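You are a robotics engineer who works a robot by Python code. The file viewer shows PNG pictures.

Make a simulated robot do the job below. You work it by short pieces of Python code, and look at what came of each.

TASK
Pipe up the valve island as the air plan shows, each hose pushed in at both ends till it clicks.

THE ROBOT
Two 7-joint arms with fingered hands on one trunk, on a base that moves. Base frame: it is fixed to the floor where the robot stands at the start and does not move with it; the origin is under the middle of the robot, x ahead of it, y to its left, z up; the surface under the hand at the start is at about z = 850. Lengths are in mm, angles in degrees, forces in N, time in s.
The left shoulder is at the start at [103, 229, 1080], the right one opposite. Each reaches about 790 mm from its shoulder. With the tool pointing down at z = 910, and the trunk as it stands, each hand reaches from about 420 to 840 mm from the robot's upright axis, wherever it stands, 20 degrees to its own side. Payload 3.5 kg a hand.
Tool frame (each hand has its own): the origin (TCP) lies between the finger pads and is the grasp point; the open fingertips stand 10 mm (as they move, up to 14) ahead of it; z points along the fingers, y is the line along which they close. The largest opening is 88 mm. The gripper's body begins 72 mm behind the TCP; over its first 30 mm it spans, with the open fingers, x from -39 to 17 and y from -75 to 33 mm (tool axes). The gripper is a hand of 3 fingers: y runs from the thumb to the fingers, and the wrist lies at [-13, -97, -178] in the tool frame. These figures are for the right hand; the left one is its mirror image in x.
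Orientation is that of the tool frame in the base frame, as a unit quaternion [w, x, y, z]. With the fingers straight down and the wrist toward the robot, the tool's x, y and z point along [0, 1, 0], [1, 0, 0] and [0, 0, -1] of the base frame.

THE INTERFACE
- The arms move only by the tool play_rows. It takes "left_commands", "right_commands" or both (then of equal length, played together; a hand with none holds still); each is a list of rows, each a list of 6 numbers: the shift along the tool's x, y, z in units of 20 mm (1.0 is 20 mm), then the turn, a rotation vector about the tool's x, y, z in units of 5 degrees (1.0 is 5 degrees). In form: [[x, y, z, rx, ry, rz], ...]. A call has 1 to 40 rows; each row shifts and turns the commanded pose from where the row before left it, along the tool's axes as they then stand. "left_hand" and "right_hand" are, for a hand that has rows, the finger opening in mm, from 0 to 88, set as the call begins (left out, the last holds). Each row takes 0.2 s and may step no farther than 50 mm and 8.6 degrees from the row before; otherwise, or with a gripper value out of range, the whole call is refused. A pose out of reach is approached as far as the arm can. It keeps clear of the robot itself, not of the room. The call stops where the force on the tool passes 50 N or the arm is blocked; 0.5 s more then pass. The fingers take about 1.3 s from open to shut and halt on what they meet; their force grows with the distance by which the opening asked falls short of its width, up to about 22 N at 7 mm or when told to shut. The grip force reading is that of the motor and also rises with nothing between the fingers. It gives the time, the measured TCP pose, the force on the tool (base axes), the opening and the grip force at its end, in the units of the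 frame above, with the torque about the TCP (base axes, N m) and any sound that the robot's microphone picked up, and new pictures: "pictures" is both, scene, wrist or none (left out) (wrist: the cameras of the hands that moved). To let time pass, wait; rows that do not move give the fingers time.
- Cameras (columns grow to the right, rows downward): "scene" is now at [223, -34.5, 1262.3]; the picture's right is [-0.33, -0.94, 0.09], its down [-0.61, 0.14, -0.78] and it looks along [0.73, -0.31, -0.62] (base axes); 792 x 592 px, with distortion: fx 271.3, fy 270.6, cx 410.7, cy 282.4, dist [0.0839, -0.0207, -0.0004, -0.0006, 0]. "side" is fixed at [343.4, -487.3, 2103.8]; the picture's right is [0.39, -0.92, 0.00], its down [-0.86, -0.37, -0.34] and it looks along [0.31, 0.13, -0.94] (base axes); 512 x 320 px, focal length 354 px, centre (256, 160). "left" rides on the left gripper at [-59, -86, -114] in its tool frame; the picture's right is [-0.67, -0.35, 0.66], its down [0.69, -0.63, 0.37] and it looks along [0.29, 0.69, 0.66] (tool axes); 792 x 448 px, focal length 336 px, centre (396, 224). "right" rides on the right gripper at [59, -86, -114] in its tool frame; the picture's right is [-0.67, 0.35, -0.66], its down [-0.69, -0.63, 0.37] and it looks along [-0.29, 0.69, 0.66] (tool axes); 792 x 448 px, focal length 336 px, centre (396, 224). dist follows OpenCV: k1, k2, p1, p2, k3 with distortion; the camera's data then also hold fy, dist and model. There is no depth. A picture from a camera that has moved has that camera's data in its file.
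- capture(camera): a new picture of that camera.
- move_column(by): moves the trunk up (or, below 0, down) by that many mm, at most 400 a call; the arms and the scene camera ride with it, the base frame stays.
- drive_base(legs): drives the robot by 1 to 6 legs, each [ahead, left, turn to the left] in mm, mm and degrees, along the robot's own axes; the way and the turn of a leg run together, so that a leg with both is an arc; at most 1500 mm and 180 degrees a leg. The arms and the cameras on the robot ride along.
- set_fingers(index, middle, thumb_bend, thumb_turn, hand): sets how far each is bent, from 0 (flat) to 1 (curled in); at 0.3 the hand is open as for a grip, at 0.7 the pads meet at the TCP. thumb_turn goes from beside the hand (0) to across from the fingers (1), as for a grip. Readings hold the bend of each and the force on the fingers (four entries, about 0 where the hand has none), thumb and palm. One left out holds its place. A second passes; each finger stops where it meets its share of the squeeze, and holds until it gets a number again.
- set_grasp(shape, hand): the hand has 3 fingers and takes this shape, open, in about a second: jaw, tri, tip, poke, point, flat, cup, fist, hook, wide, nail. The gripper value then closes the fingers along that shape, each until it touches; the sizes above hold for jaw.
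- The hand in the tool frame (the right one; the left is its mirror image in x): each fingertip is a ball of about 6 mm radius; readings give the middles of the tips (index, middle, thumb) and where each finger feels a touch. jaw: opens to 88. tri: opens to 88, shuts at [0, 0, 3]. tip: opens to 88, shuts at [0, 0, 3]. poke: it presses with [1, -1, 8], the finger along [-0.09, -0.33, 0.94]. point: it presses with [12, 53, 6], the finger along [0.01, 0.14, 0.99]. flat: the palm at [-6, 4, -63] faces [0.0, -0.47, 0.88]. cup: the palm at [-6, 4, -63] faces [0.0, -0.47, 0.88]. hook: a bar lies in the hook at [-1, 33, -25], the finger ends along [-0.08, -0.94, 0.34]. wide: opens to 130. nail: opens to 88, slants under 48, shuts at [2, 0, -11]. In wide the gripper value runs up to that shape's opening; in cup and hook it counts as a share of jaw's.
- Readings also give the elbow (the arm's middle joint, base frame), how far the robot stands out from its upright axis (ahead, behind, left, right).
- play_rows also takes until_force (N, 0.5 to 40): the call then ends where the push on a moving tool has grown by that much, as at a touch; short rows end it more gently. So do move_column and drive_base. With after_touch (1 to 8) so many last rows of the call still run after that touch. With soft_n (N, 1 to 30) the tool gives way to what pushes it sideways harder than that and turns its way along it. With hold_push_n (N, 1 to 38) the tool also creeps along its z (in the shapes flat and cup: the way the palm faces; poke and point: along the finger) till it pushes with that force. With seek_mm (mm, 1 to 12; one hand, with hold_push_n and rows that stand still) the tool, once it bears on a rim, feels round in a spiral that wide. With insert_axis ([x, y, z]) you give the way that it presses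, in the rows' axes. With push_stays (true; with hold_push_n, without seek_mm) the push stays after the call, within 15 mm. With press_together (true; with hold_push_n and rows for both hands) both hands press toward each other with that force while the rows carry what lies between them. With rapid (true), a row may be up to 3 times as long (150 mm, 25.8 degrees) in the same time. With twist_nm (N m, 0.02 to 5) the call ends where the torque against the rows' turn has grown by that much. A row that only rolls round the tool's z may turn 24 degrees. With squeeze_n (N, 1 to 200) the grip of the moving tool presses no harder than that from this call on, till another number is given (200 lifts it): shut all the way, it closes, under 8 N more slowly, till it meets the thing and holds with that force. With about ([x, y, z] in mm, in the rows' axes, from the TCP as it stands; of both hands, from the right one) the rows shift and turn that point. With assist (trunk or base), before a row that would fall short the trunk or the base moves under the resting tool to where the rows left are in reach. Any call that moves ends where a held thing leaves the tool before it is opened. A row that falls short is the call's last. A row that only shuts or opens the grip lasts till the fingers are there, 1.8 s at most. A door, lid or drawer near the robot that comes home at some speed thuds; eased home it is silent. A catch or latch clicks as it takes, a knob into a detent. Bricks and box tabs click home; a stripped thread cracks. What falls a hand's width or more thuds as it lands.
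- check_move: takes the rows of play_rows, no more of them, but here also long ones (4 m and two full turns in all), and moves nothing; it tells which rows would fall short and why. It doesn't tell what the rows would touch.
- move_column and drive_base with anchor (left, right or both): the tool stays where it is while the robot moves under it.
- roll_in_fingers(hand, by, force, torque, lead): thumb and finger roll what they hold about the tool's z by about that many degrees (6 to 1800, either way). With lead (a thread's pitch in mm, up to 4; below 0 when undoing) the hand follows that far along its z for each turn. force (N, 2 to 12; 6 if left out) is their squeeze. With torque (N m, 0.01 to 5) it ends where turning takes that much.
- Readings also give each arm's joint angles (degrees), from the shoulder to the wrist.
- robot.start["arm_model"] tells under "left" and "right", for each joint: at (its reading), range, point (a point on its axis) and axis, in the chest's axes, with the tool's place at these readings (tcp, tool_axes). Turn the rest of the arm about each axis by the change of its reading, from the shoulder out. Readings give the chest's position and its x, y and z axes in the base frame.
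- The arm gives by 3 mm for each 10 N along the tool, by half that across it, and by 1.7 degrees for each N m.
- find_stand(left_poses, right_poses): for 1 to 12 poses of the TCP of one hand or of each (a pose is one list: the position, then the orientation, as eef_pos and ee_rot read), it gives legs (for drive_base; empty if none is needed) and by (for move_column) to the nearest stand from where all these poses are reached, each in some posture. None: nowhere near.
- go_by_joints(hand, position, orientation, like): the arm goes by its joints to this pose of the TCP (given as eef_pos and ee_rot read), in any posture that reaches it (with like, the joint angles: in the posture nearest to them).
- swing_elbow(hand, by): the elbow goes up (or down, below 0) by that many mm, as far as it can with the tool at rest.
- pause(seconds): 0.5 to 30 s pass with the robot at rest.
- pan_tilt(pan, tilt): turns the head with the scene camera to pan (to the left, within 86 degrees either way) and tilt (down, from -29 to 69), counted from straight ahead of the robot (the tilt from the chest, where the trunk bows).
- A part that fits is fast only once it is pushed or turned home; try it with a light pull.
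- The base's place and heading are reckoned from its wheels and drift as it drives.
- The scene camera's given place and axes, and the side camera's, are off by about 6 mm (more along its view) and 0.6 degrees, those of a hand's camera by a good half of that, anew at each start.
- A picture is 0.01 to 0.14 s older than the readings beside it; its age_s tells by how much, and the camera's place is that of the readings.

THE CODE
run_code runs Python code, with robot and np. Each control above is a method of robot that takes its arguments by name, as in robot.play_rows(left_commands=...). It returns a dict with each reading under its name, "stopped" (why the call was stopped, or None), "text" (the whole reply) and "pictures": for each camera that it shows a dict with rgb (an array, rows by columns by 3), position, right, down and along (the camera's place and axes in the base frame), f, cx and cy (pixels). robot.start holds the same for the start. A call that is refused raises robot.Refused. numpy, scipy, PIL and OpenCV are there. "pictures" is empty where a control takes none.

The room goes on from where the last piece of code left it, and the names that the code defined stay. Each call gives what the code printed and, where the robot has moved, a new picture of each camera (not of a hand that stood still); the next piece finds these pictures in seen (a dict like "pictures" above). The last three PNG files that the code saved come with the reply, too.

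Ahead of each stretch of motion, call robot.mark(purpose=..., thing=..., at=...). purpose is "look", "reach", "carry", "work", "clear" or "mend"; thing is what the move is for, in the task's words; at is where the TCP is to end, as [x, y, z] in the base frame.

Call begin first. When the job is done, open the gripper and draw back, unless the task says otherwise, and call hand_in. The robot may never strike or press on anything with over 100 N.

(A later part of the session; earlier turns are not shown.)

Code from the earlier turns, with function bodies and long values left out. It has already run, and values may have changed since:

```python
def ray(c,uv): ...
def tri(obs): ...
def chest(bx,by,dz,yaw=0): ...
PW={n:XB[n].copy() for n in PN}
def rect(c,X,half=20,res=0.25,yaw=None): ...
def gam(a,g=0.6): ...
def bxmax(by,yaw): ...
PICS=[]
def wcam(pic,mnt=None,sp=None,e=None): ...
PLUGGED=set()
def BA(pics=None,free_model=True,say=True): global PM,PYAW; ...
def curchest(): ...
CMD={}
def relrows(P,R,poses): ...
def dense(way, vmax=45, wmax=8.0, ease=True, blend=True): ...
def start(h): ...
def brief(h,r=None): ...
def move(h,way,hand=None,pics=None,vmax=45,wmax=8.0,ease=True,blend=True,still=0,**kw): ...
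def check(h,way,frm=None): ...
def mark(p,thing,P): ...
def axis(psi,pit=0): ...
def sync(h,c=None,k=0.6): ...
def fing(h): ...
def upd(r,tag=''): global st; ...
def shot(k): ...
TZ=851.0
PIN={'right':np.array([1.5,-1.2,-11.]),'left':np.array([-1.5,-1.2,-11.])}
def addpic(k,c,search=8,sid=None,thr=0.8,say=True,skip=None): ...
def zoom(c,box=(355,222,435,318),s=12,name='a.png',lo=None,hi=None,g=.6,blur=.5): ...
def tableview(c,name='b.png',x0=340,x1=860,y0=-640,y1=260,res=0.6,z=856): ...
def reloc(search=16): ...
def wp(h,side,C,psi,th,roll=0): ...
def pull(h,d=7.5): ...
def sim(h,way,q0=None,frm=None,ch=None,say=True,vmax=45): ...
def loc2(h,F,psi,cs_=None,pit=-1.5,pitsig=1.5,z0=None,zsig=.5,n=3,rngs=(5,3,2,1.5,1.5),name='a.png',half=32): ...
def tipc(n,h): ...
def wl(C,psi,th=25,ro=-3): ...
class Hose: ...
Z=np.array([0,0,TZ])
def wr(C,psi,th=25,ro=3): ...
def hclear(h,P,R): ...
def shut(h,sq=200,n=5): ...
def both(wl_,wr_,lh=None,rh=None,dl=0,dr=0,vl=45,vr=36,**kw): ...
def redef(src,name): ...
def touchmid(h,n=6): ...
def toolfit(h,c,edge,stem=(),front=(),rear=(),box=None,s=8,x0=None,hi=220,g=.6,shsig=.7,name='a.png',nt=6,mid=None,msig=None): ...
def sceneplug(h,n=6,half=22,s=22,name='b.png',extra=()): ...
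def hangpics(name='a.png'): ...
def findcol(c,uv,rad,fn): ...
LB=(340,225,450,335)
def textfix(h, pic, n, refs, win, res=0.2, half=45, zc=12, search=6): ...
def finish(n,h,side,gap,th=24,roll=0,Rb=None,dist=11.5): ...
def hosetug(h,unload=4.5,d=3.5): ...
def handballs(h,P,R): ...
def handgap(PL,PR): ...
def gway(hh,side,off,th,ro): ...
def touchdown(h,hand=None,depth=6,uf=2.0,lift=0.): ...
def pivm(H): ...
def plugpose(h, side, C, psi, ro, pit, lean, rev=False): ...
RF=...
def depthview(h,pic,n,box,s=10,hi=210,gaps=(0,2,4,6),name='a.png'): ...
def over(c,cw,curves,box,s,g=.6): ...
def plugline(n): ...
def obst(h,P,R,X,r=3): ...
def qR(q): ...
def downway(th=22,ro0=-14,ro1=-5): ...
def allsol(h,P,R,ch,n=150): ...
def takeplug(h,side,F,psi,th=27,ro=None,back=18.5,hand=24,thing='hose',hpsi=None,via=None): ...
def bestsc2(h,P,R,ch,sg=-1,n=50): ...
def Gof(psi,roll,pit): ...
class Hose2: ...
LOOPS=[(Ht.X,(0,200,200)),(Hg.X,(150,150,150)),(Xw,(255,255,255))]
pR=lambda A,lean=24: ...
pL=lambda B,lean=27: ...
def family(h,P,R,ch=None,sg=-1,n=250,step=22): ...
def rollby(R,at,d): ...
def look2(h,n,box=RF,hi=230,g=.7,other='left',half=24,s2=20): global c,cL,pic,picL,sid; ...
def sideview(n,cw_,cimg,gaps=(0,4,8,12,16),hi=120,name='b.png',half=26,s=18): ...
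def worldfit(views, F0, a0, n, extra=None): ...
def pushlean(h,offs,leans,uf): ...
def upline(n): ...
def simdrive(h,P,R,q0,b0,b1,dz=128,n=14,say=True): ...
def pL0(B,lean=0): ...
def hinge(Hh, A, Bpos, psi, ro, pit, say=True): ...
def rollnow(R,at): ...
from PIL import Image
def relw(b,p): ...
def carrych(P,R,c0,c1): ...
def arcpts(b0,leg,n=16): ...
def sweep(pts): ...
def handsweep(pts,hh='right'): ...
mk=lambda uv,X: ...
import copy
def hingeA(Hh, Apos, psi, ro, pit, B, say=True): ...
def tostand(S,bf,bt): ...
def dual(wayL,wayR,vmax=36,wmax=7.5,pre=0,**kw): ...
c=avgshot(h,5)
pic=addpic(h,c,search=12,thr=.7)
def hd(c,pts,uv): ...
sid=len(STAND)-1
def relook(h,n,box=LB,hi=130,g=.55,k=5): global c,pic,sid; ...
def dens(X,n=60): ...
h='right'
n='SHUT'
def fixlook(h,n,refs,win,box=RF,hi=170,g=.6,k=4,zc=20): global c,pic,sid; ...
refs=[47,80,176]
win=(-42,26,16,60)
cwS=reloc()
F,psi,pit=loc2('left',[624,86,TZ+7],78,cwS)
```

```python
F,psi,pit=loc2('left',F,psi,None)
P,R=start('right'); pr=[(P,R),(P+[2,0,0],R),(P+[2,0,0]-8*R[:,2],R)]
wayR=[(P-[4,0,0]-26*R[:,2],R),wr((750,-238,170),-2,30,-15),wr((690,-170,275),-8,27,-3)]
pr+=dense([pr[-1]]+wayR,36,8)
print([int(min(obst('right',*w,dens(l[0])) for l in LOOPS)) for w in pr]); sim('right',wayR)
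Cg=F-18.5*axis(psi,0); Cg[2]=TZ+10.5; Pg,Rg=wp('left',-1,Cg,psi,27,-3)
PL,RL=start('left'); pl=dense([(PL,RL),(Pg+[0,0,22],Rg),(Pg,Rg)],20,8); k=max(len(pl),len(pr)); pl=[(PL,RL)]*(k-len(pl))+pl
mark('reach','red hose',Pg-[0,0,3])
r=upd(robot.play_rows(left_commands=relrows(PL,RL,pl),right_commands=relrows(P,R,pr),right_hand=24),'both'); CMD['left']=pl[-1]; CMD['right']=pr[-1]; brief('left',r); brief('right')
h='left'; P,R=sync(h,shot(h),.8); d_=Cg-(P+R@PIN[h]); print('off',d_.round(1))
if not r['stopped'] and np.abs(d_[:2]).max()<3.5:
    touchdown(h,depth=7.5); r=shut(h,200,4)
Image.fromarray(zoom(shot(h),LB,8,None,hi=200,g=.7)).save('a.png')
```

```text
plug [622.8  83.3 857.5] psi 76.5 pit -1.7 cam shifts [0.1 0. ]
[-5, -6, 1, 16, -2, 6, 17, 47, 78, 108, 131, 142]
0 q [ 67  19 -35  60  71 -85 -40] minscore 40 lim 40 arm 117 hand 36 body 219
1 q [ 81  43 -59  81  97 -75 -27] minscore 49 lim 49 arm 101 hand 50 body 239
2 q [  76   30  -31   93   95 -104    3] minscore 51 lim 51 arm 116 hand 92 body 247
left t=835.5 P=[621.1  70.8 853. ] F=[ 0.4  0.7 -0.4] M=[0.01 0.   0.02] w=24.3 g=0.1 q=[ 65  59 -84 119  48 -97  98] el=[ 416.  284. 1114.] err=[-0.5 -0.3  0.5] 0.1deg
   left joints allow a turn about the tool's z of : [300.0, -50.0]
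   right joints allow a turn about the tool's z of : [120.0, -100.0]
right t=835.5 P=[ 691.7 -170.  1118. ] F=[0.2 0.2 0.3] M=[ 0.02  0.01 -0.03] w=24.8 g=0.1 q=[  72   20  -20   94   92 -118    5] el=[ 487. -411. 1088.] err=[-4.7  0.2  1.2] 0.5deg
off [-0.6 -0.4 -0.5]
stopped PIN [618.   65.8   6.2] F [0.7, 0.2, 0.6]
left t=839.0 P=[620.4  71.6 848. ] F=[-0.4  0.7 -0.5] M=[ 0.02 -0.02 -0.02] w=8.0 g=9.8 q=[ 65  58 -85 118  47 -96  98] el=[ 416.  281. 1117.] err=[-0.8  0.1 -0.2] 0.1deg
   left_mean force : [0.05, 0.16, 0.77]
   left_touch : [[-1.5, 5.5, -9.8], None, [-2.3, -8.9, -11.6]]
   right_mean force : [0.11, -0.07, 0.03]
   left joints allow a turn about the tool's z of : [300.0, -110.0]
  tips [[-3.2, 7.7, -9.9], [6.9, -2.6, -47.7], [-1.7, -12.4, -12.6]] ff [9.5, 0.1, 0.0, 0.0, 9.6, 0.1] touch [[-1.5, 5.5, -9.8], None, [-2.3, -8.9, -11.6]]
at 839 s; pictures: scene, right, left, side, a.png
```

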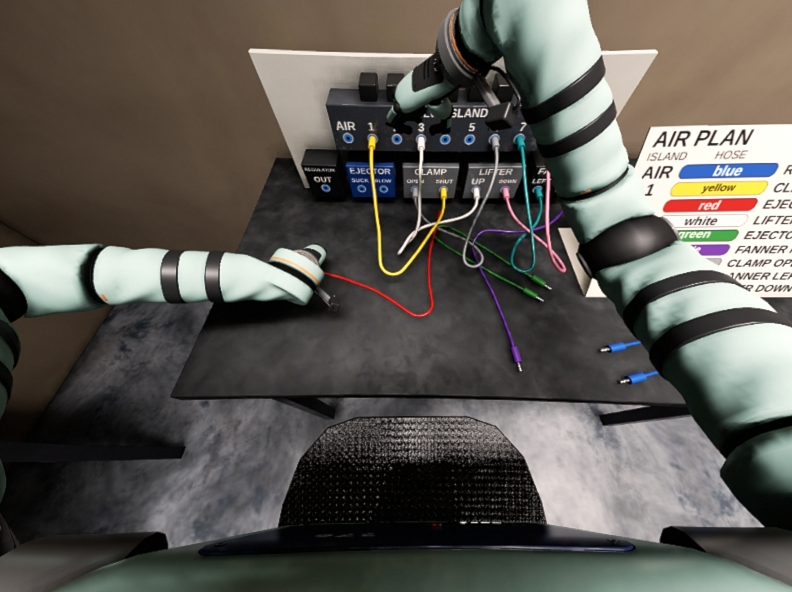

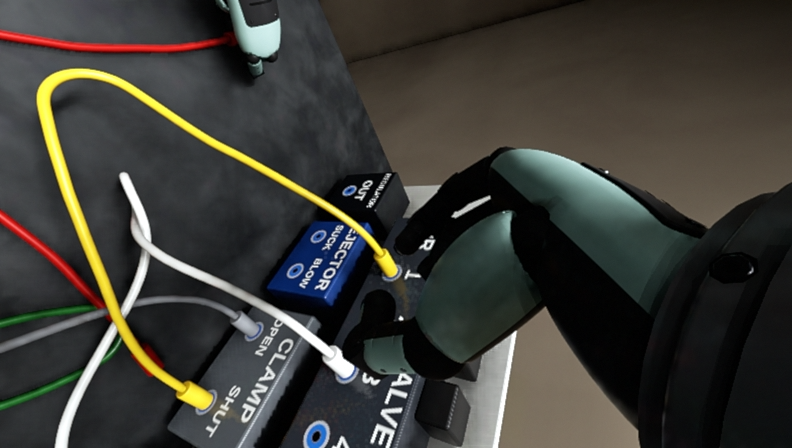

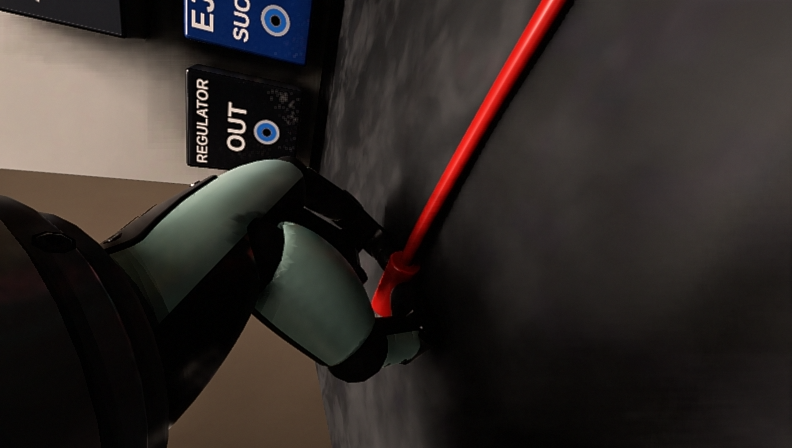

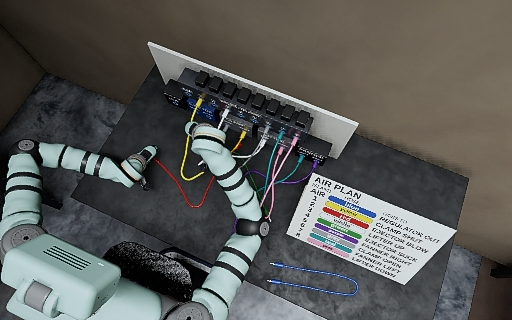

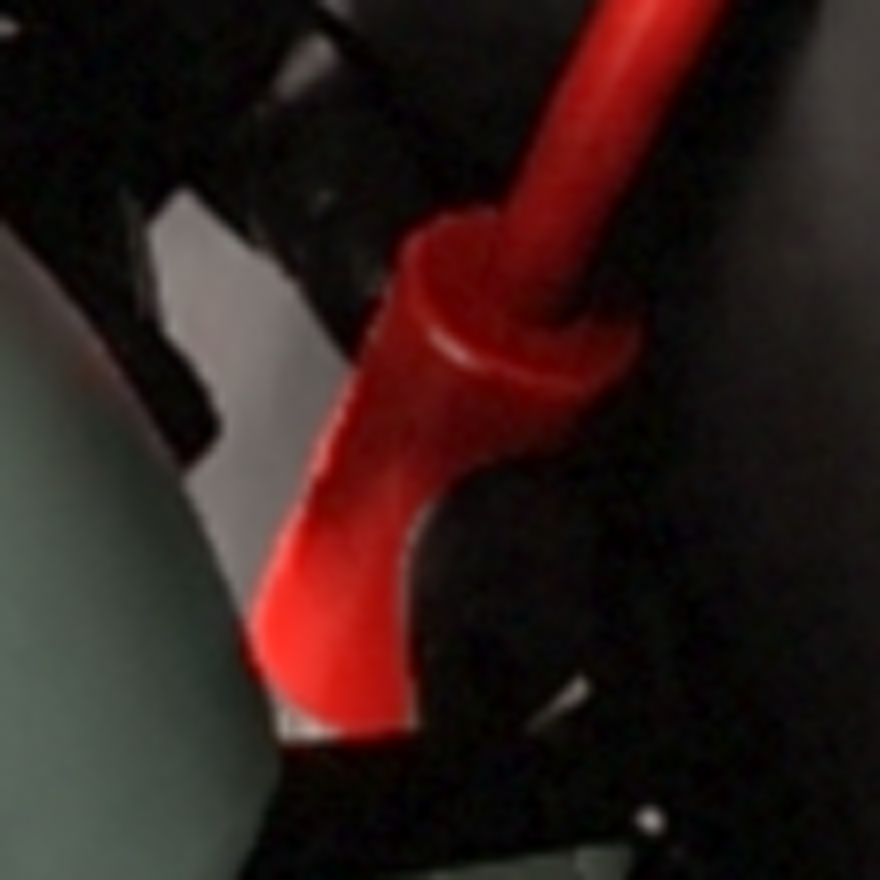

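```python
def stereocurve(c1,p1,c2,p2,n=70):
    A=dens(np.array(p1,float),n); B=dens(np.array(p2,float),2*n); d1=np.array([ray(c1,u) for u in A]); d2=np.array([ray(c2,u) for u in B]); b=c2['position']-c1['position']
    N=np.cross(d1[:,None],d2[None]); D=(np.abs(N@b)/np.linalg.norm(N,axis=2))**2+.3*(np.arange(n)[:,None]/n-np.arange(2*n)[None]/2/n)**2*100
    Cc=D.copy(); bk=np.zeros(D.shape,int)
    for i in range(1,n):
        for j in range(2*n):
            lo=max(0,j-7); k=lo+Cc[i-1,lo:j+1].argmin(); bk[i,j]=k; Cc[i,j]+=Cc[i-1,k]
    j=Cc[-1].argmin(); js=[j]
    for i in range(n-1,0,-1): j=bk[i,j]; js.append(j)
    X=np.array([tri([(c1,A[i]),(c2,B[j])])[0] for i,j in enumerate(js[::-1])])
    from scipy.ndimage import gaussian_filter1d
    return gaussian_filter1d(X,1.2,axis=0,mode='nearest')
cs_=wcam(addpic('scene',seen['scene'],say=False)); cr=wcam(addpic('right',seen['right'],say=False)); BA([p for p in PICS if p['s']==sid][-8:],free_model=False,say=False); cs_=wcam(PICS[-2]); cr=wcam(PICS[-1])
Xy=stereocurve(cs_,[(372,150),(374,190),(376,230),(380,262),(391,274),(405,266),(422,243),(438,218),(444,198)],cr,[(380,250),(340,212),(280,180),(200,137),(130,90),(85,73),(50,82),(42,105),(60,175),(90,260),(120,335),(150,372),(183,388)])
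print((dens(Xy,11)-Z).round().tolist()); LOOPS=list(LOOPS)+[(Xy,(255,255,0))]
wayL=[wl((618,68,14),76.5,27,-3),wl((585,170,22),79,29,-3),wl((530,318,24),82,29,-3)]
wayR=[wr((675,-40,235),-10,27,3)]
sim('left',wayL); sim('right',wayR)
mark('carry','red hose',wayL[-1][0])
r=both(wayL,wayR,vl=26,vr=20,dr=5); fing('left')
cwS=reloc(); tableview(cwS,'b.png',380,860,-460,360,res=.6,z=856)
```

```text
[[784.0, -78.0, 179.0], [739.0, -80.0, 165.0], [707.0, -81.0, 130.0], [677.0, -81.0, 94.0], [640.0, -83.0, 65.0], [597.0, -95.0, 52.0], [584.0, -132.0, 60.0], [604.0, -163.0, 88.0], [626.0, -188.0, 120.0], [619.0, -199.0, 165.0], [611.0, -206.0, 211.0]]
0 q [ 58  58 -75 118  47 -98  92] minscore 26 lim 26 arm 137 hand 25 body 221
1 q [ 28  67 -44 125  40 -93  72] minscore 19 lim 19 arm 133 hand 28 body 215
2 q [-12  65   1 122  39 -69  39] minscore 18 lim 18 arm 131 hand 33 body 225
0 q [ 89  24 -57  85  82 -73  11] minscore 45 lim 45 arm 143 hand 149 body 227
left t=842.3 P=[531.5 323.  867.3] F=[ 0.   0.5 -0.9] M=[ 0.04 -0.02  0.02] w=7.9 g=9.6 q=[ 51 102 -88 126  20 -56  90] el=[ 248.  382. 1227.] err=[-1.1 -1.3  1.1] 0.5deg
right t=842.3 P=[ 677.1  -37.2 1078.1] F=[-0.4 -0.3  0.1] M=[ 0.01  0.03 -0.01] w=24.8 g=0.0 q=[ 77  13 -38  86  75 -92   9] el=[ 491. -364. 1101.] err=[-4.4  2.2  1.1] 0.6deg
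  tips [[-3.2, 7.7, -9.9], [7.1, -2.9, -48.7], [-1.7, -12.4, -12.6]] ff [8.8, 0.0, 0.1, 0.0, 8.7, 0.1] touch [[-1.3, 4.6, -10.4], None, [-1.6, -8.8, -11.6]]
scene 4 ports; offset [ 0.   0.5 -0. ] spread [0.  0.2 0.2] ncc 0.95 {'2': ([0.3, 0.0], 0.96, 1.0), 'OUT': ([0.6, -0.1], 0.95, 1.0), 'SUCK': ([0.6, -0.2], 0.95, 1.0), 'BLOW': ([0.3, 0.0], 0.96, 1.0)}
rms 0.43 panel [ 827.05   -1.04 1027.82  902.8 ] +- [0. 0. 0. 0.] pitch -49.97 stand [12.86  4.45 -1.63] +- [0.26 0.5  0.04]
base [ 137.8 -149.    -0. ]
at 842 s; pictures: scene, right, left, side, b.png
```

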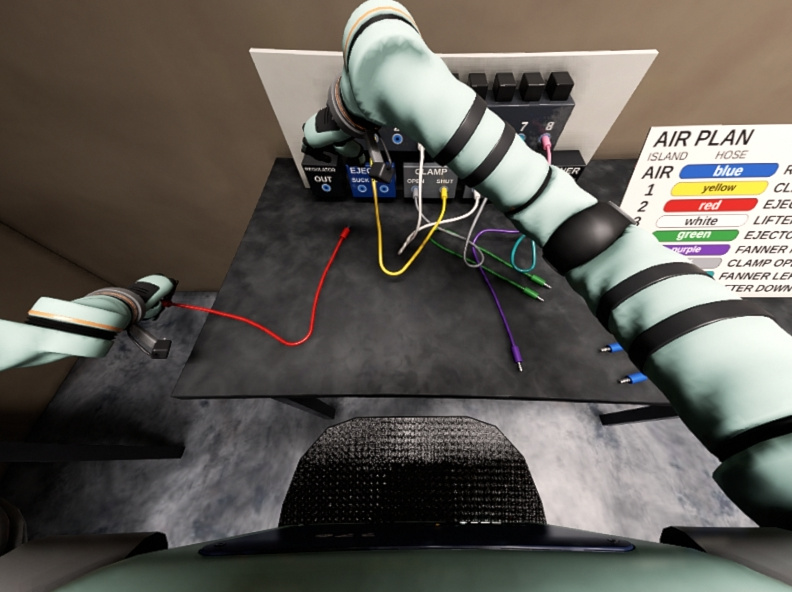

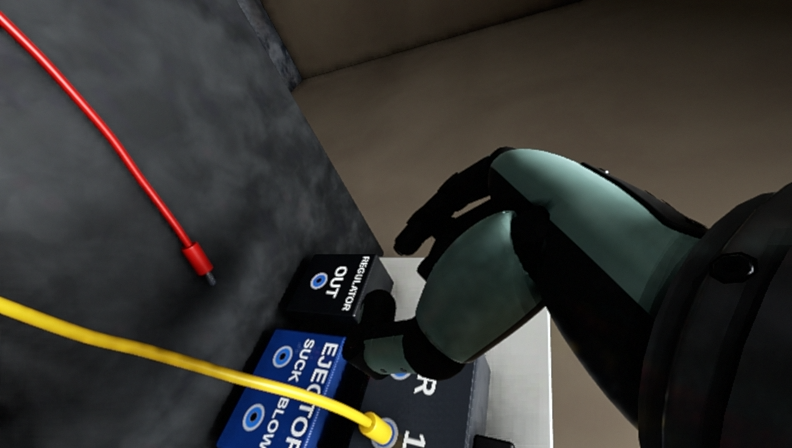

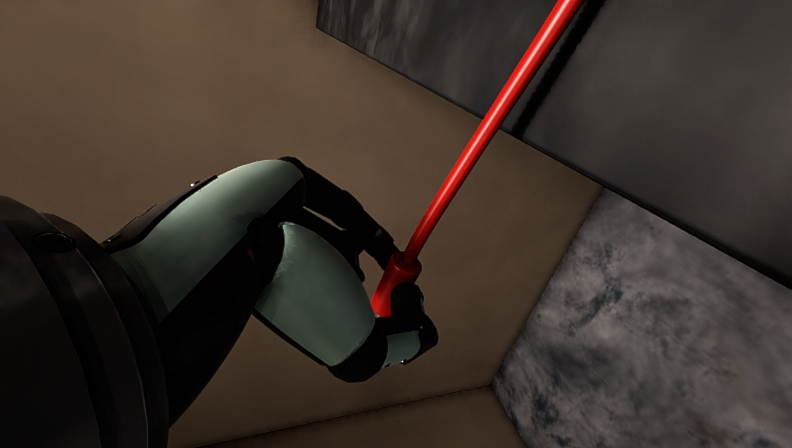

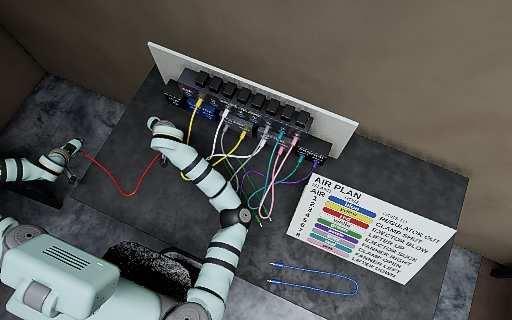

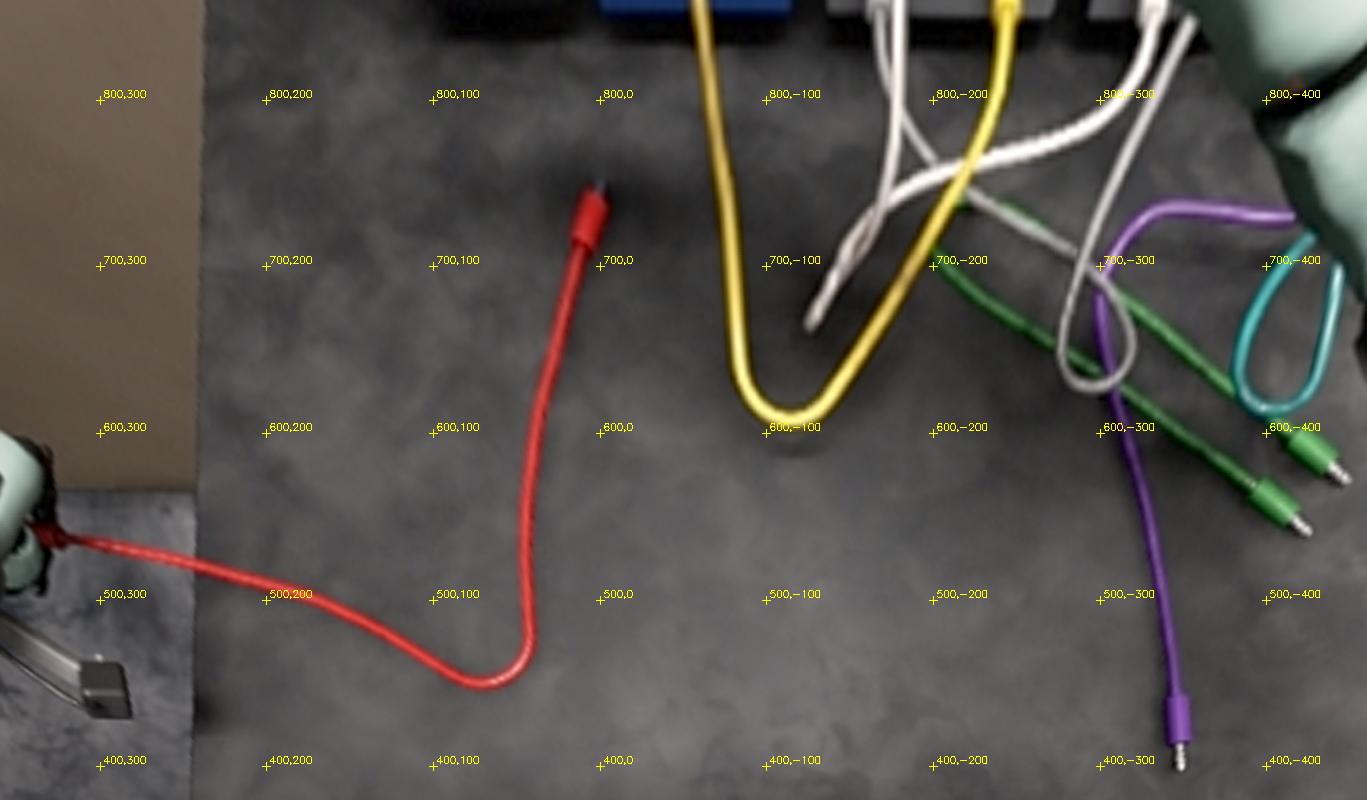

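```python
Xy=np.array([(800,-76,177),(770,-78,175),(739,-80,162),(707,-81,130),(677,-81,94),(640,-83,63),(597,-92,42),(575,-112,32),(595,-142,38),(650,-178,50),(715,-220,59),(760,-233,55),(797,-235,52)],float)+Z
LOOPS[-1]=(dens(Xy,45),(255,255,0))
ch=curchest()
wP=[wr((712,8,85),-14,27,3),wr((724,7,7),-14,27,3)]
qp,_=sim('right',wP); print([obst('right',*w,LOOPS[-1][0]) for w in wP])
for b_ in ((138,-149,0),(156,-120,0)):
    ch=chest(*b_[:2],110,b_[2]); print(b_)
    sim('right',[pR((760,-125,185,-1,-4,0),27),pR((820,-125,177,-1,-4,0),30)],q0=qp,frm=wP[0],ch=ch)
    sim('left',[pL((690,20,400,10,-15,66),27),pL((760,-70,120,0,-12,20),27),pL((820,-88,52,-1,-10,0),30)],ch=ch)
Hr=Hose2((724,7,7,-14,3,0),(530,318,24,82,-3,2),[(660,23,4),(600,38,4),(530,44,4),(470,45,4),(450,70,4),(470,120,4),(505,200,8),(520,260,17)],chir=180); print(Hr.go(Hr.A,Hr.B))
```

```text
0 q [ 88  11 -79  62  70 -44  10] minscore 34 lim 34 arm 171 hand 96 body 200
1 q [ 86   4 -92  46  74 -28   1] minscore 26 lim 26 arm 139 hand 18 body 182
[np.float64(40.0), np.float64(4.0)]
(138, -149, 0)
0 q [ 99  33 -82  68 113 -51 -32] minscore 42 lim 42 arm 158 hand 66 body 209
1 q [102  23 -91  43 135 -48 -56] minscore 23 lim 23 arm 119 hand 8 body 206
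0 q [ 49  62 -16 121  58 -35 -46] minscore 3 lim 3 arm 190 hand 69 body 214
1 q [ 47  30 -23  87  84 -58 -62] minscore 24 lim 24 arm 52 hand 74 body 172
2 q [ 70  26 -50  44 119 -52 -79] minscore 24 lim 24 arm 106 hand 8 body 236
(156, -120, 0)
0 q [ 93  40 -74  78 106 -56 -26] minscore 49 lim 49 arm 147 hand 66 body 223
1 q [ 99  32 -87  58 123 -47 -48] minscore 38 lim 38 arm 115 hand 8 body 232
0 q [ 47  31   1 126  65 -66 -58] minscore -122 lim 3 arm 67 hand 69 body 191
1 q [ 46  26 -24  91  77 -59 -55] minscore 20 lim 20 arm 38 hand 74 body 139
2 q [ 69  27 -52  52 111 -48 -71] minscore 32 lim 32 arm 105 hand 8 body 236
len 539
mA [-0. -5. -6.] mB [-0. -9.  2.] apex [461.  60.   3.] zmin 2
at 842 s; pictures: none, as the robot has not moved
```

```python
h='right'; mark('reach','red hose',wP[1][0])
r=move(h,[wr((695,0,160),-12,27,3),wr((712,9,80),-13,27,3)],vmax=36)
F,psi,pit=loc2(h,[742,3,TZ+7],-14,cwS)
```

```text
right t=844.4 P=[714.5   9.5 921.3] F=[-0.1  0.1  0.1] M=[-0.02  0.01 -0.03] w=24.8 g=0.1 q=[ 73   4 -53  63  57 -61  -2] el=[ 473. -323. 1067.] err=[-4.   0.3 -0.7] 0.6deg
   left_touch : [[-1.8, 5.1, -11.8], None, [-1.4, -9.2, -11.8]]
   right joints allow a turn about the tool's z of : [60.0, -40.0]
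plug [738.4   2.4 857.7] psi -15.4 pit -2.0 cam shifts [-0.1  0.  -0.3  0.3]
at 844 s; pictures: scene, right, side, a.png
```

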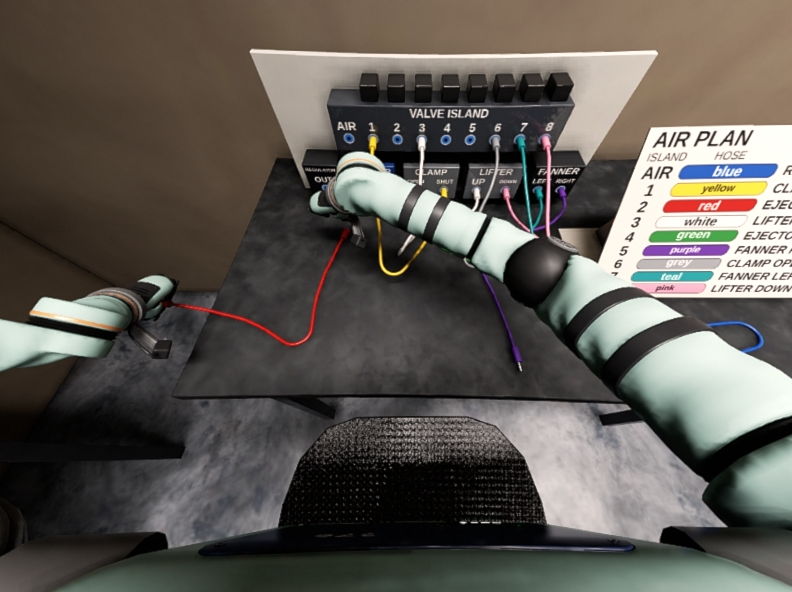

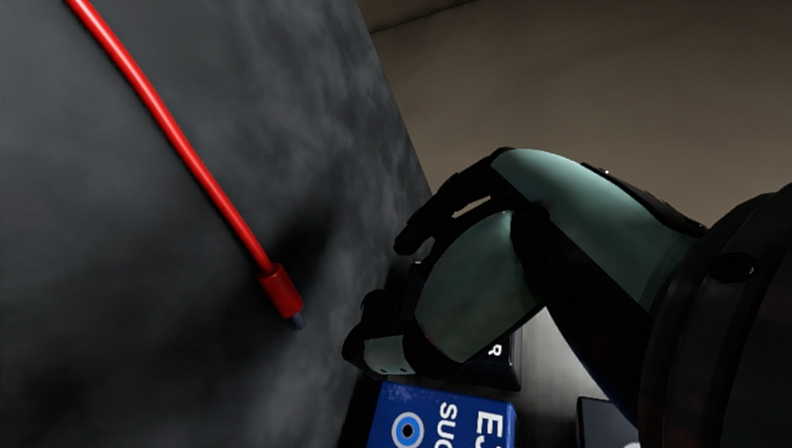

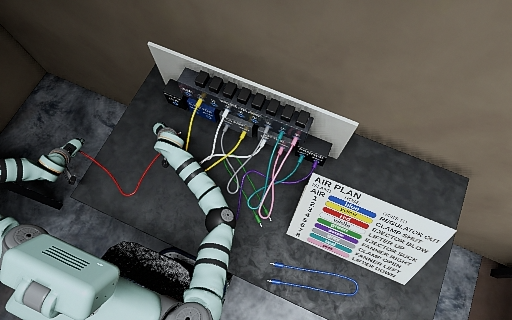

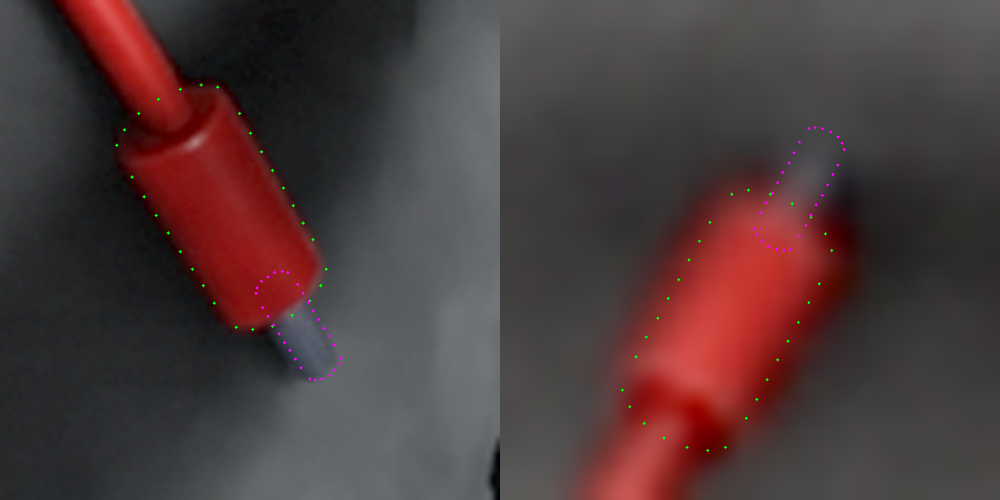

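```python
r=takeplug(h,1,F,psi,th=26,ro=3,back=19.5,thing='red hose')
Image.fromarray(zoom(shot(h),RF,8,None,hi=200,g=.7)).save('a.png')
```

```text
right t=846.3 P=[724.9   8.2 853.1] F=[-0.1 -0.9  0.1] M=[ 0.03  0.02 -0.02] w=24.8 g=0.2 q=[ 70  -1 -55  50  53 -49  -8] el=[ 458. -303. 1046.] err=[-1.1  0.6  0.8] 0.3deg
   left_touch : [[-2.2, 5.5, -10.5], None, [-2.0, -10.0, -12.0]]
   right joints allow a turn about the tool's z of : [50.0, -20.0]
off [ 0.3 -0.6 -0. ]
stopped PIN [718.2   8.4   5.8] F [0.6, 0.3, 2.8]
right t=850.2 P=[723.9   9.2 847.7] F=[0.5 1.3 0.8] M=[ 0.02 -0.01 -0.01] w=7.8 g=9.8 q=[ 70  -1 -55  49  53 -48  -9] el=[ 453. -300. 1045.] err=[-0.7  0.8  0.1] 0.0deg
   left_mean force : [0.17, -0.06, 0.08]
   left_touch : [[-2.4, 4.9, -10.8], None, [-2.7, -8.7, -11.9]]
   right_mean force : [0.01, 0.05, 0.92]
   right_touch : [[2.8, 5.4, -9.7], None, [1.1, -9.3, -11.8]]
   right joints allow a turn about the tool's z of : [50.0, -20.0]
  tips [[2.9, 7.5, -10.1], [-7.6, -2.5, -48.4], [2.0, -13.4, -12.3]] ff [10.1, 0.0, 0.0, 0.1, 9.1, 0.0] touch [[2.8, 5.4, -9.7], None, [1.1, -9.3, -11.8]]
at 850 s; pictures: scene, right, side, a.png
```

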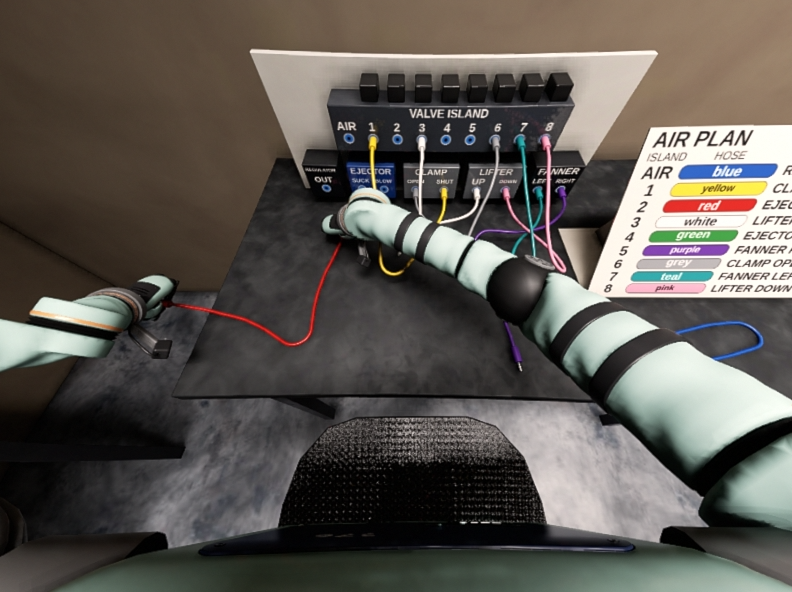

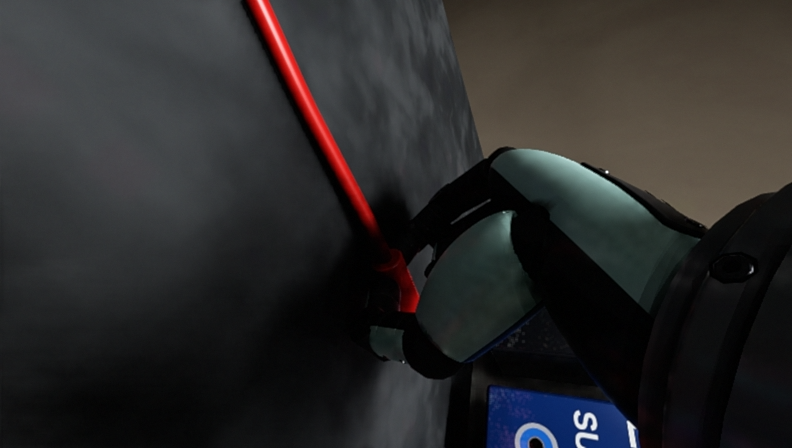

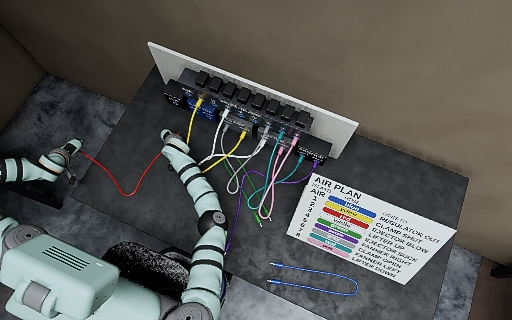

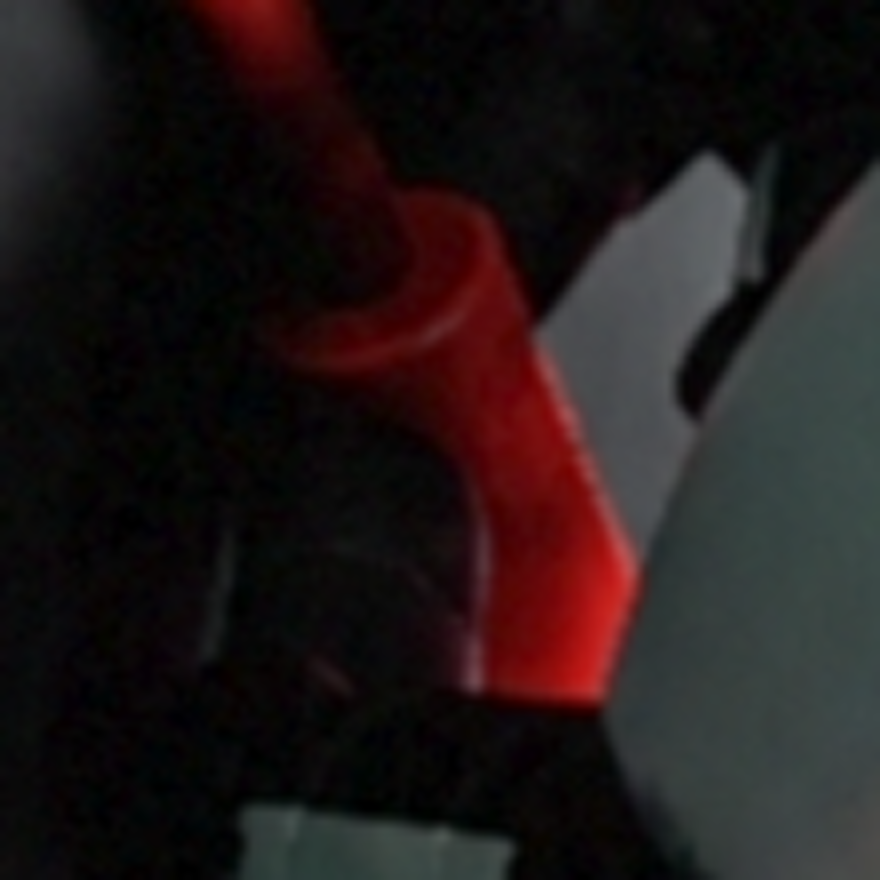

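```python
Hr=Hose2((718.5,8.4,7,-15.4,3,0),(530,318,24,82,-3,2),[(660,23,4),(600,38,4),(530,44,4),(470,45,4),(450,70,4),(470,120,4),(505,200,8),(520,260,17)],chir=180)
SA=[(717,10,18,-15,3,1),(715,14,24,-14,3,2),(712,12,55,-12,2,4),(712,-15,195,-6,-2,0),(768,-125,182,-1,-4,0)]
SB=[(535,314,30,81,-3,4),(610,235,115,52,-5,30),(675,150,260,28,-10,57),(690,90,415,14,-16,67),(705,-22,412,10,-16,67)]
H4=copy.deepcopy(Hr)
for A_,B_ in zip(SA,SB): print(H4.go(A_,B_),handgap(pL(B_,27),pR(A_,26)),[obst('right',*pR(A_,26),dens(l[0])) for l in LOOPS[2:]])
qa,_=sim('right',[pR(A,26) for A in SA]); qb,_=sim('left',[pL(B,27) for B in SB])
print(check('left',[pL(B,27) for B in SB]))
```

```text
len 534
mA [ 0. -8. -4.] mB [-0. -8.  1.] apex [454.  61.   3.] zmin 2 263.0 [np.float64(62.0), np.float64(17.0)]
mA [ 1. -7.  1.] mB [-1. -6.  1.] apex [452.  55.   2.] zmin 2 160.0 [np.float64(66.0), np.float64(24.0)]
mA [  5.  -3. -12.] mB [ -2.  -6. -14.] apex [523. 181.  47.] zmin 38 133.0 [np.float64(73.0), np.float64(33.0)]
mA [  5.  -0. -14.] mB [ -2.   6. -12.] apex [538. 156. 212.] zmin 194 111.0 [np.float64(136.0), np.float64(63.0)]
mA [  4.   1. -13.] mB [-1.  2. -6.] apex [559.  11. 195.] zmin 182 116.0 [np.float64(31.0), np.float64(21.0)]
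0 q [ 75   2 -65  50  57 -45  -3] minscore 25 lim 25 arm 134 hand 29 body 175
1 q [ 80   4 -75  52  61 -40   2] minscore 27 lim 27 arm 144 hand 35 body 182
2 q [ 88   8 -85  58  66 -39   9] minscore 31 lim 31 arm 178 hand 66 body 194
3 q [108  20 -90  66 107 -45 -10] minscore 35 lim 35 arm 184 hand 102 body 179
4 q [100  31 -86  62 121 -49 -39] minscore 42 lim 42 arm 152 hand 58 body 200
0 q [ 43 100 -77 126  23 -58  86] minscore 18 lim 18 arm 177 hand 59 body 268
1 q [ 20  88 -37 129  15 -60  46] minscore 14 lim 14 arm 180 hand 66 body 260
2 q [ 20  67 -10 126  24 -36 -17] minscore 14 lim 14 arm 193 hand 112 body 257
3 q [ 41  61  -2 118  76 -37 -65] minscore 19 lim 19 arm 192 hand 197 body 278
4 q [ 51  25   1 117  66 -65 -67] minscore 26 lim 26 arm 104 hand 214 body 227
('every row is in reach', 17)
at 850 s; pictures: scene, side
```

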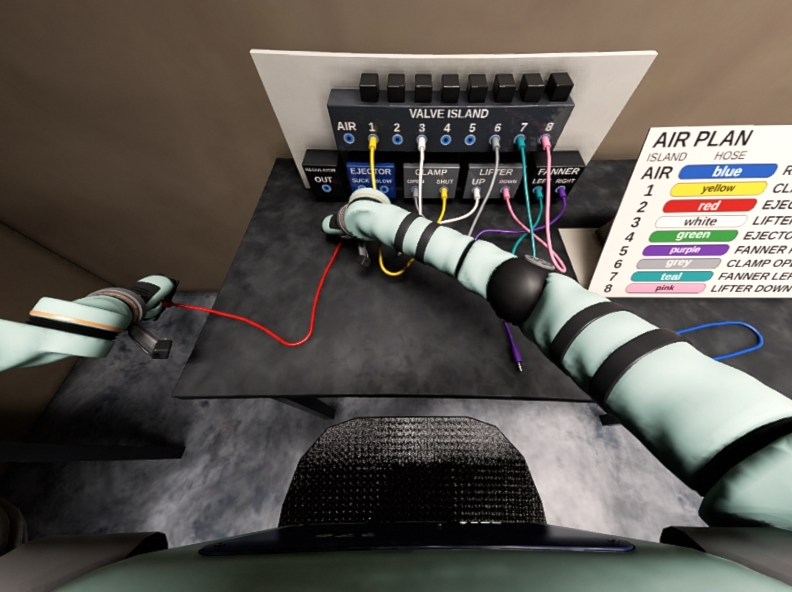

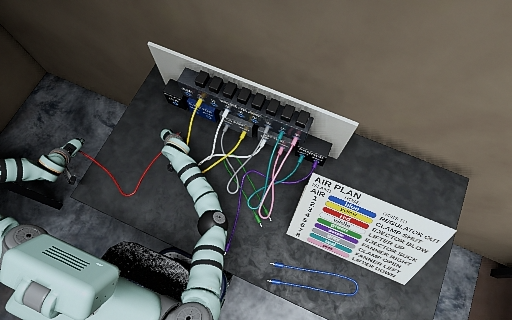

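```python
SA=[(717,10,18,-15,3,1),(715,14,24,-14,3,2),(712,12,55,-12,2,4),(712,-15,195,-6,-2,0),(732,-95,205,-3,-4,0),(770,-125,181,-1,-4,0)]
SB=[(535,314,30,81,-3,4),(610,235,115,52,-5,30),(675,150,260,28,-10,57),(690,90,418,14,-16,66),(695,10,436,11,-16,67),(710,-22,417,10,-16,67)]
mark('carry','red hose',PW['2']-[34,0,0])
r=dual([pL(B,27) for B in SB],[pR(A,26) for A in SA],vmax=32,wmax=7)
h='right'; n='2'; a0=np.array([-np.cos(np.radians(26)),0,np.sin(np.radians(26))]); Ft,at=PIN[h]+19*a0,a0
```

```text
rows 25
left t=855.8 P=[ 719.8  -28.4 1269.8] F=[-0.4 -0.3 -0.1] M=[-0.01 -0.02  0.  ] w=8.1 g=10.4 q=[ 97  79 -79 119 -11 -26  40] el=[ 377.  314. 1275.] err=[-0.9 -4.6 -0.7] 0.3deg
  tips [[-2.9, 7.4, -11.0], [7.1, -2.9, -48.7], [-1.7, -12.4, -12.6]] ff [7.9, 0.0, 0.0, 0.1, 8.2, 0.1] touch [[-3.7, 5.3, -11.6], None, [-2.9, -8.4, -11.4]]
right t=855.8 P=[ 775.4 -125.5 1024. ] F=[ 0.4  0.6 -0.5] M=[ 0.   -0.02 -0.01] w=7.9 g=10.5 q=[ 79  20 -39  63  89 -81 -28] el=[ 494. -393. 1118.] err=[-0.8 -1.   1.3] 0.5deg
  tips [[2.9, 7.5, -10.1], [-6.9, -2.4, -49.3], [2.8, -13.0, -11.6]] ff [9.4, 0.0, 0.0, 0.0, 9.4, 0.1] touch [[3.0, 5.1, -10.7], None, [3.6, -9.0, -10.7]]
at 856 s; pictures: scene, right, left, side
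```

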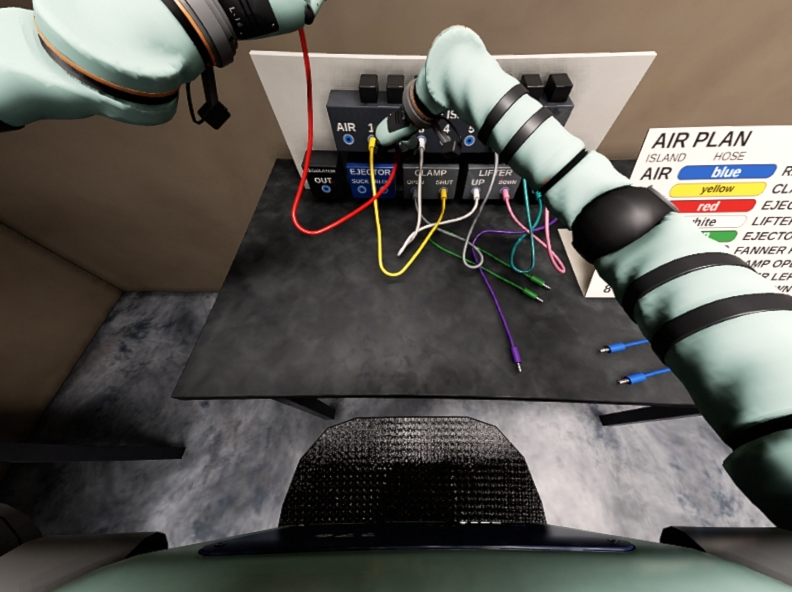

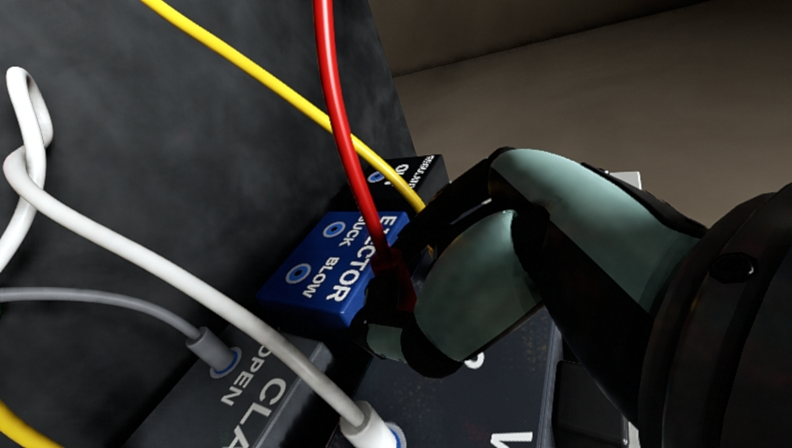

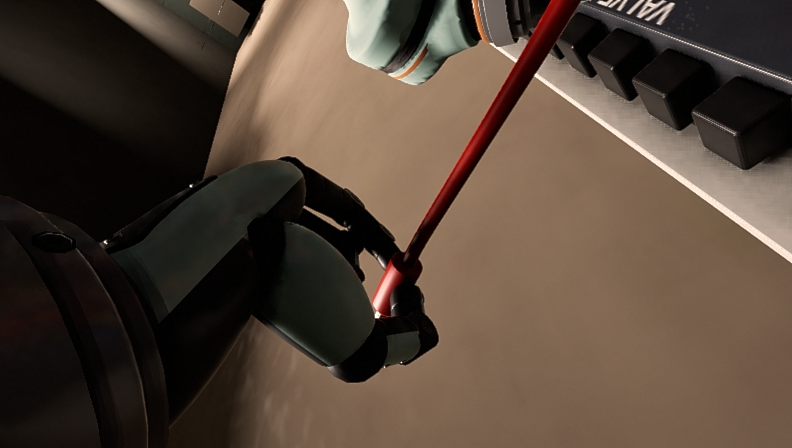

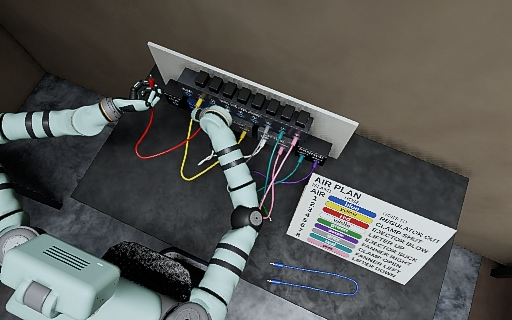

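```python
fixlook(h,n,None,None,box=RF,hi=150,g=.55,k=5)
Image.fromarray(zoom(c,RF,10,None,hi=150,g=.55)).save('a.png')
```

```text
{'SUCK': [0.0, -0.1], 'BLOW': [-0.0, 0.1]}
cam [ 776.9 -126.3 1022.6] read [ 775.3 -125.4 1024. ] used [ 776.4 -125.7 1022.9]
  tip (est) rel port [-24.1  -1.9   4.4] heading -0.3 pitch 0.1
at 856 s; pictures: a.png
```

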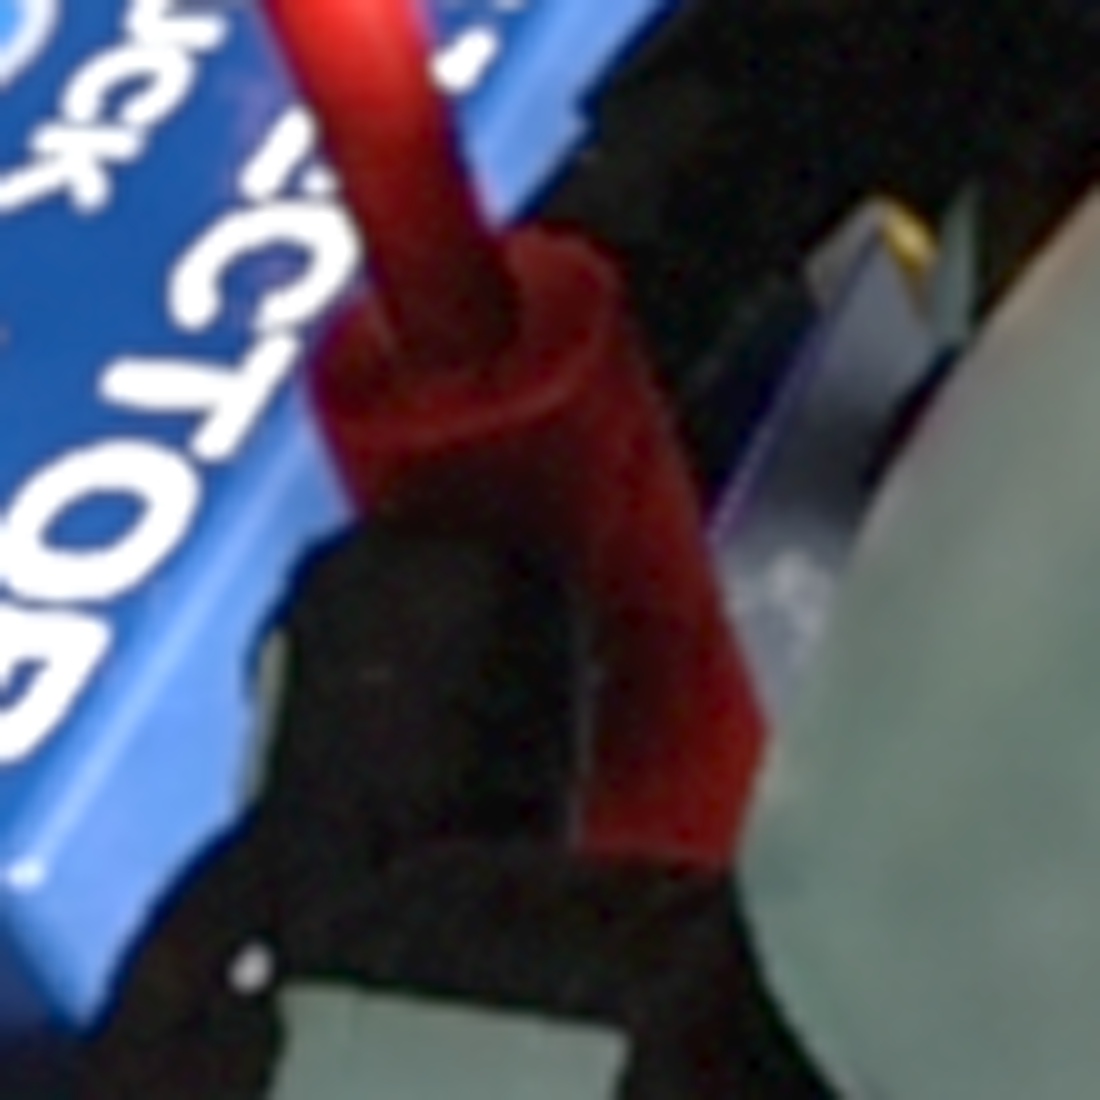

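```python
Ft,at=toolfit(h,c,[(635,315),(675,420),(712,545),(745,650),(765,715),(318,405),(340,465),(358,510)],rear=[(308,365),(325,320),(360,297),(530,225),(590,238),(618,285),(588,378),(500,422),(400,447),(335,427)],box=RF,s=10,x0=(Ft,at),hi=150,g=.55,nt=1)
tipc(n,h)
cand=[(i,p['k'],round(float(p['c']['f']/np.linalg.norm(wcam(p)['position']-PW[n])),2),len(p['obs'])) for i,p in enumerate(PICS) if n in p['obs'] and p['k']!='side' and len(p['obs'])>=3]
cand.sort(key=lambda t:-t[2]); print(cand[:10]); Xc=PW[n]+[0,-15,20]
Image.fromarray(np.vstack([np.hstack([gam(rect(wcam(p),Xc,60,.35),.6) for p in row]) for row in ([pic]+[PICS[t[0]] for t in cand[:3]],[PICS[t[0]] for t in cand[3:7]])])).save('b.png')
```

```text
front [-14.8  -2.9  -1.7] axis [-0.88 -0.06  0.47] +- [0.7 0.9] lean 28.0 yaw -3.9 shift/bias [-1.1  0.6 -0.3] tip [-28.4  -3.9   5.6] +- [0.5 0.9 0.8]
  res [-0.2  1.1  0.1 -0.2 -0.6 -0.6 -0.1 -0.1  0.4  0.5 -1.6  0.6  1.  -1.1  0.6 -1.1  0.7  0.7 -0.4  0.1  0.5 -0.4  0.6 -0.1  0.1 -0.6] pinch behind front 20.2 mid [  3.3  -2.  -10.7] 1
  tip (est) rel port [-24.4  -4.7   2.8] heading -3.9 pitch -1.7
[(120, 'right', 2.29, 3), (169, 'left', 1.01, 9), (171, 'left', 1.01, 8), (173, 'left', 1.01, 8), (175, 'left', 1.01, 8), (179, 'left', 1.01, 8), (177, 'left', 1.0, 8), (2, 'left', 0.57, 12), (10, 'right', 0.55, 12), (1, 'right', 0.5, 17)]
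at 856 s; pictures: a.png, b.png
```

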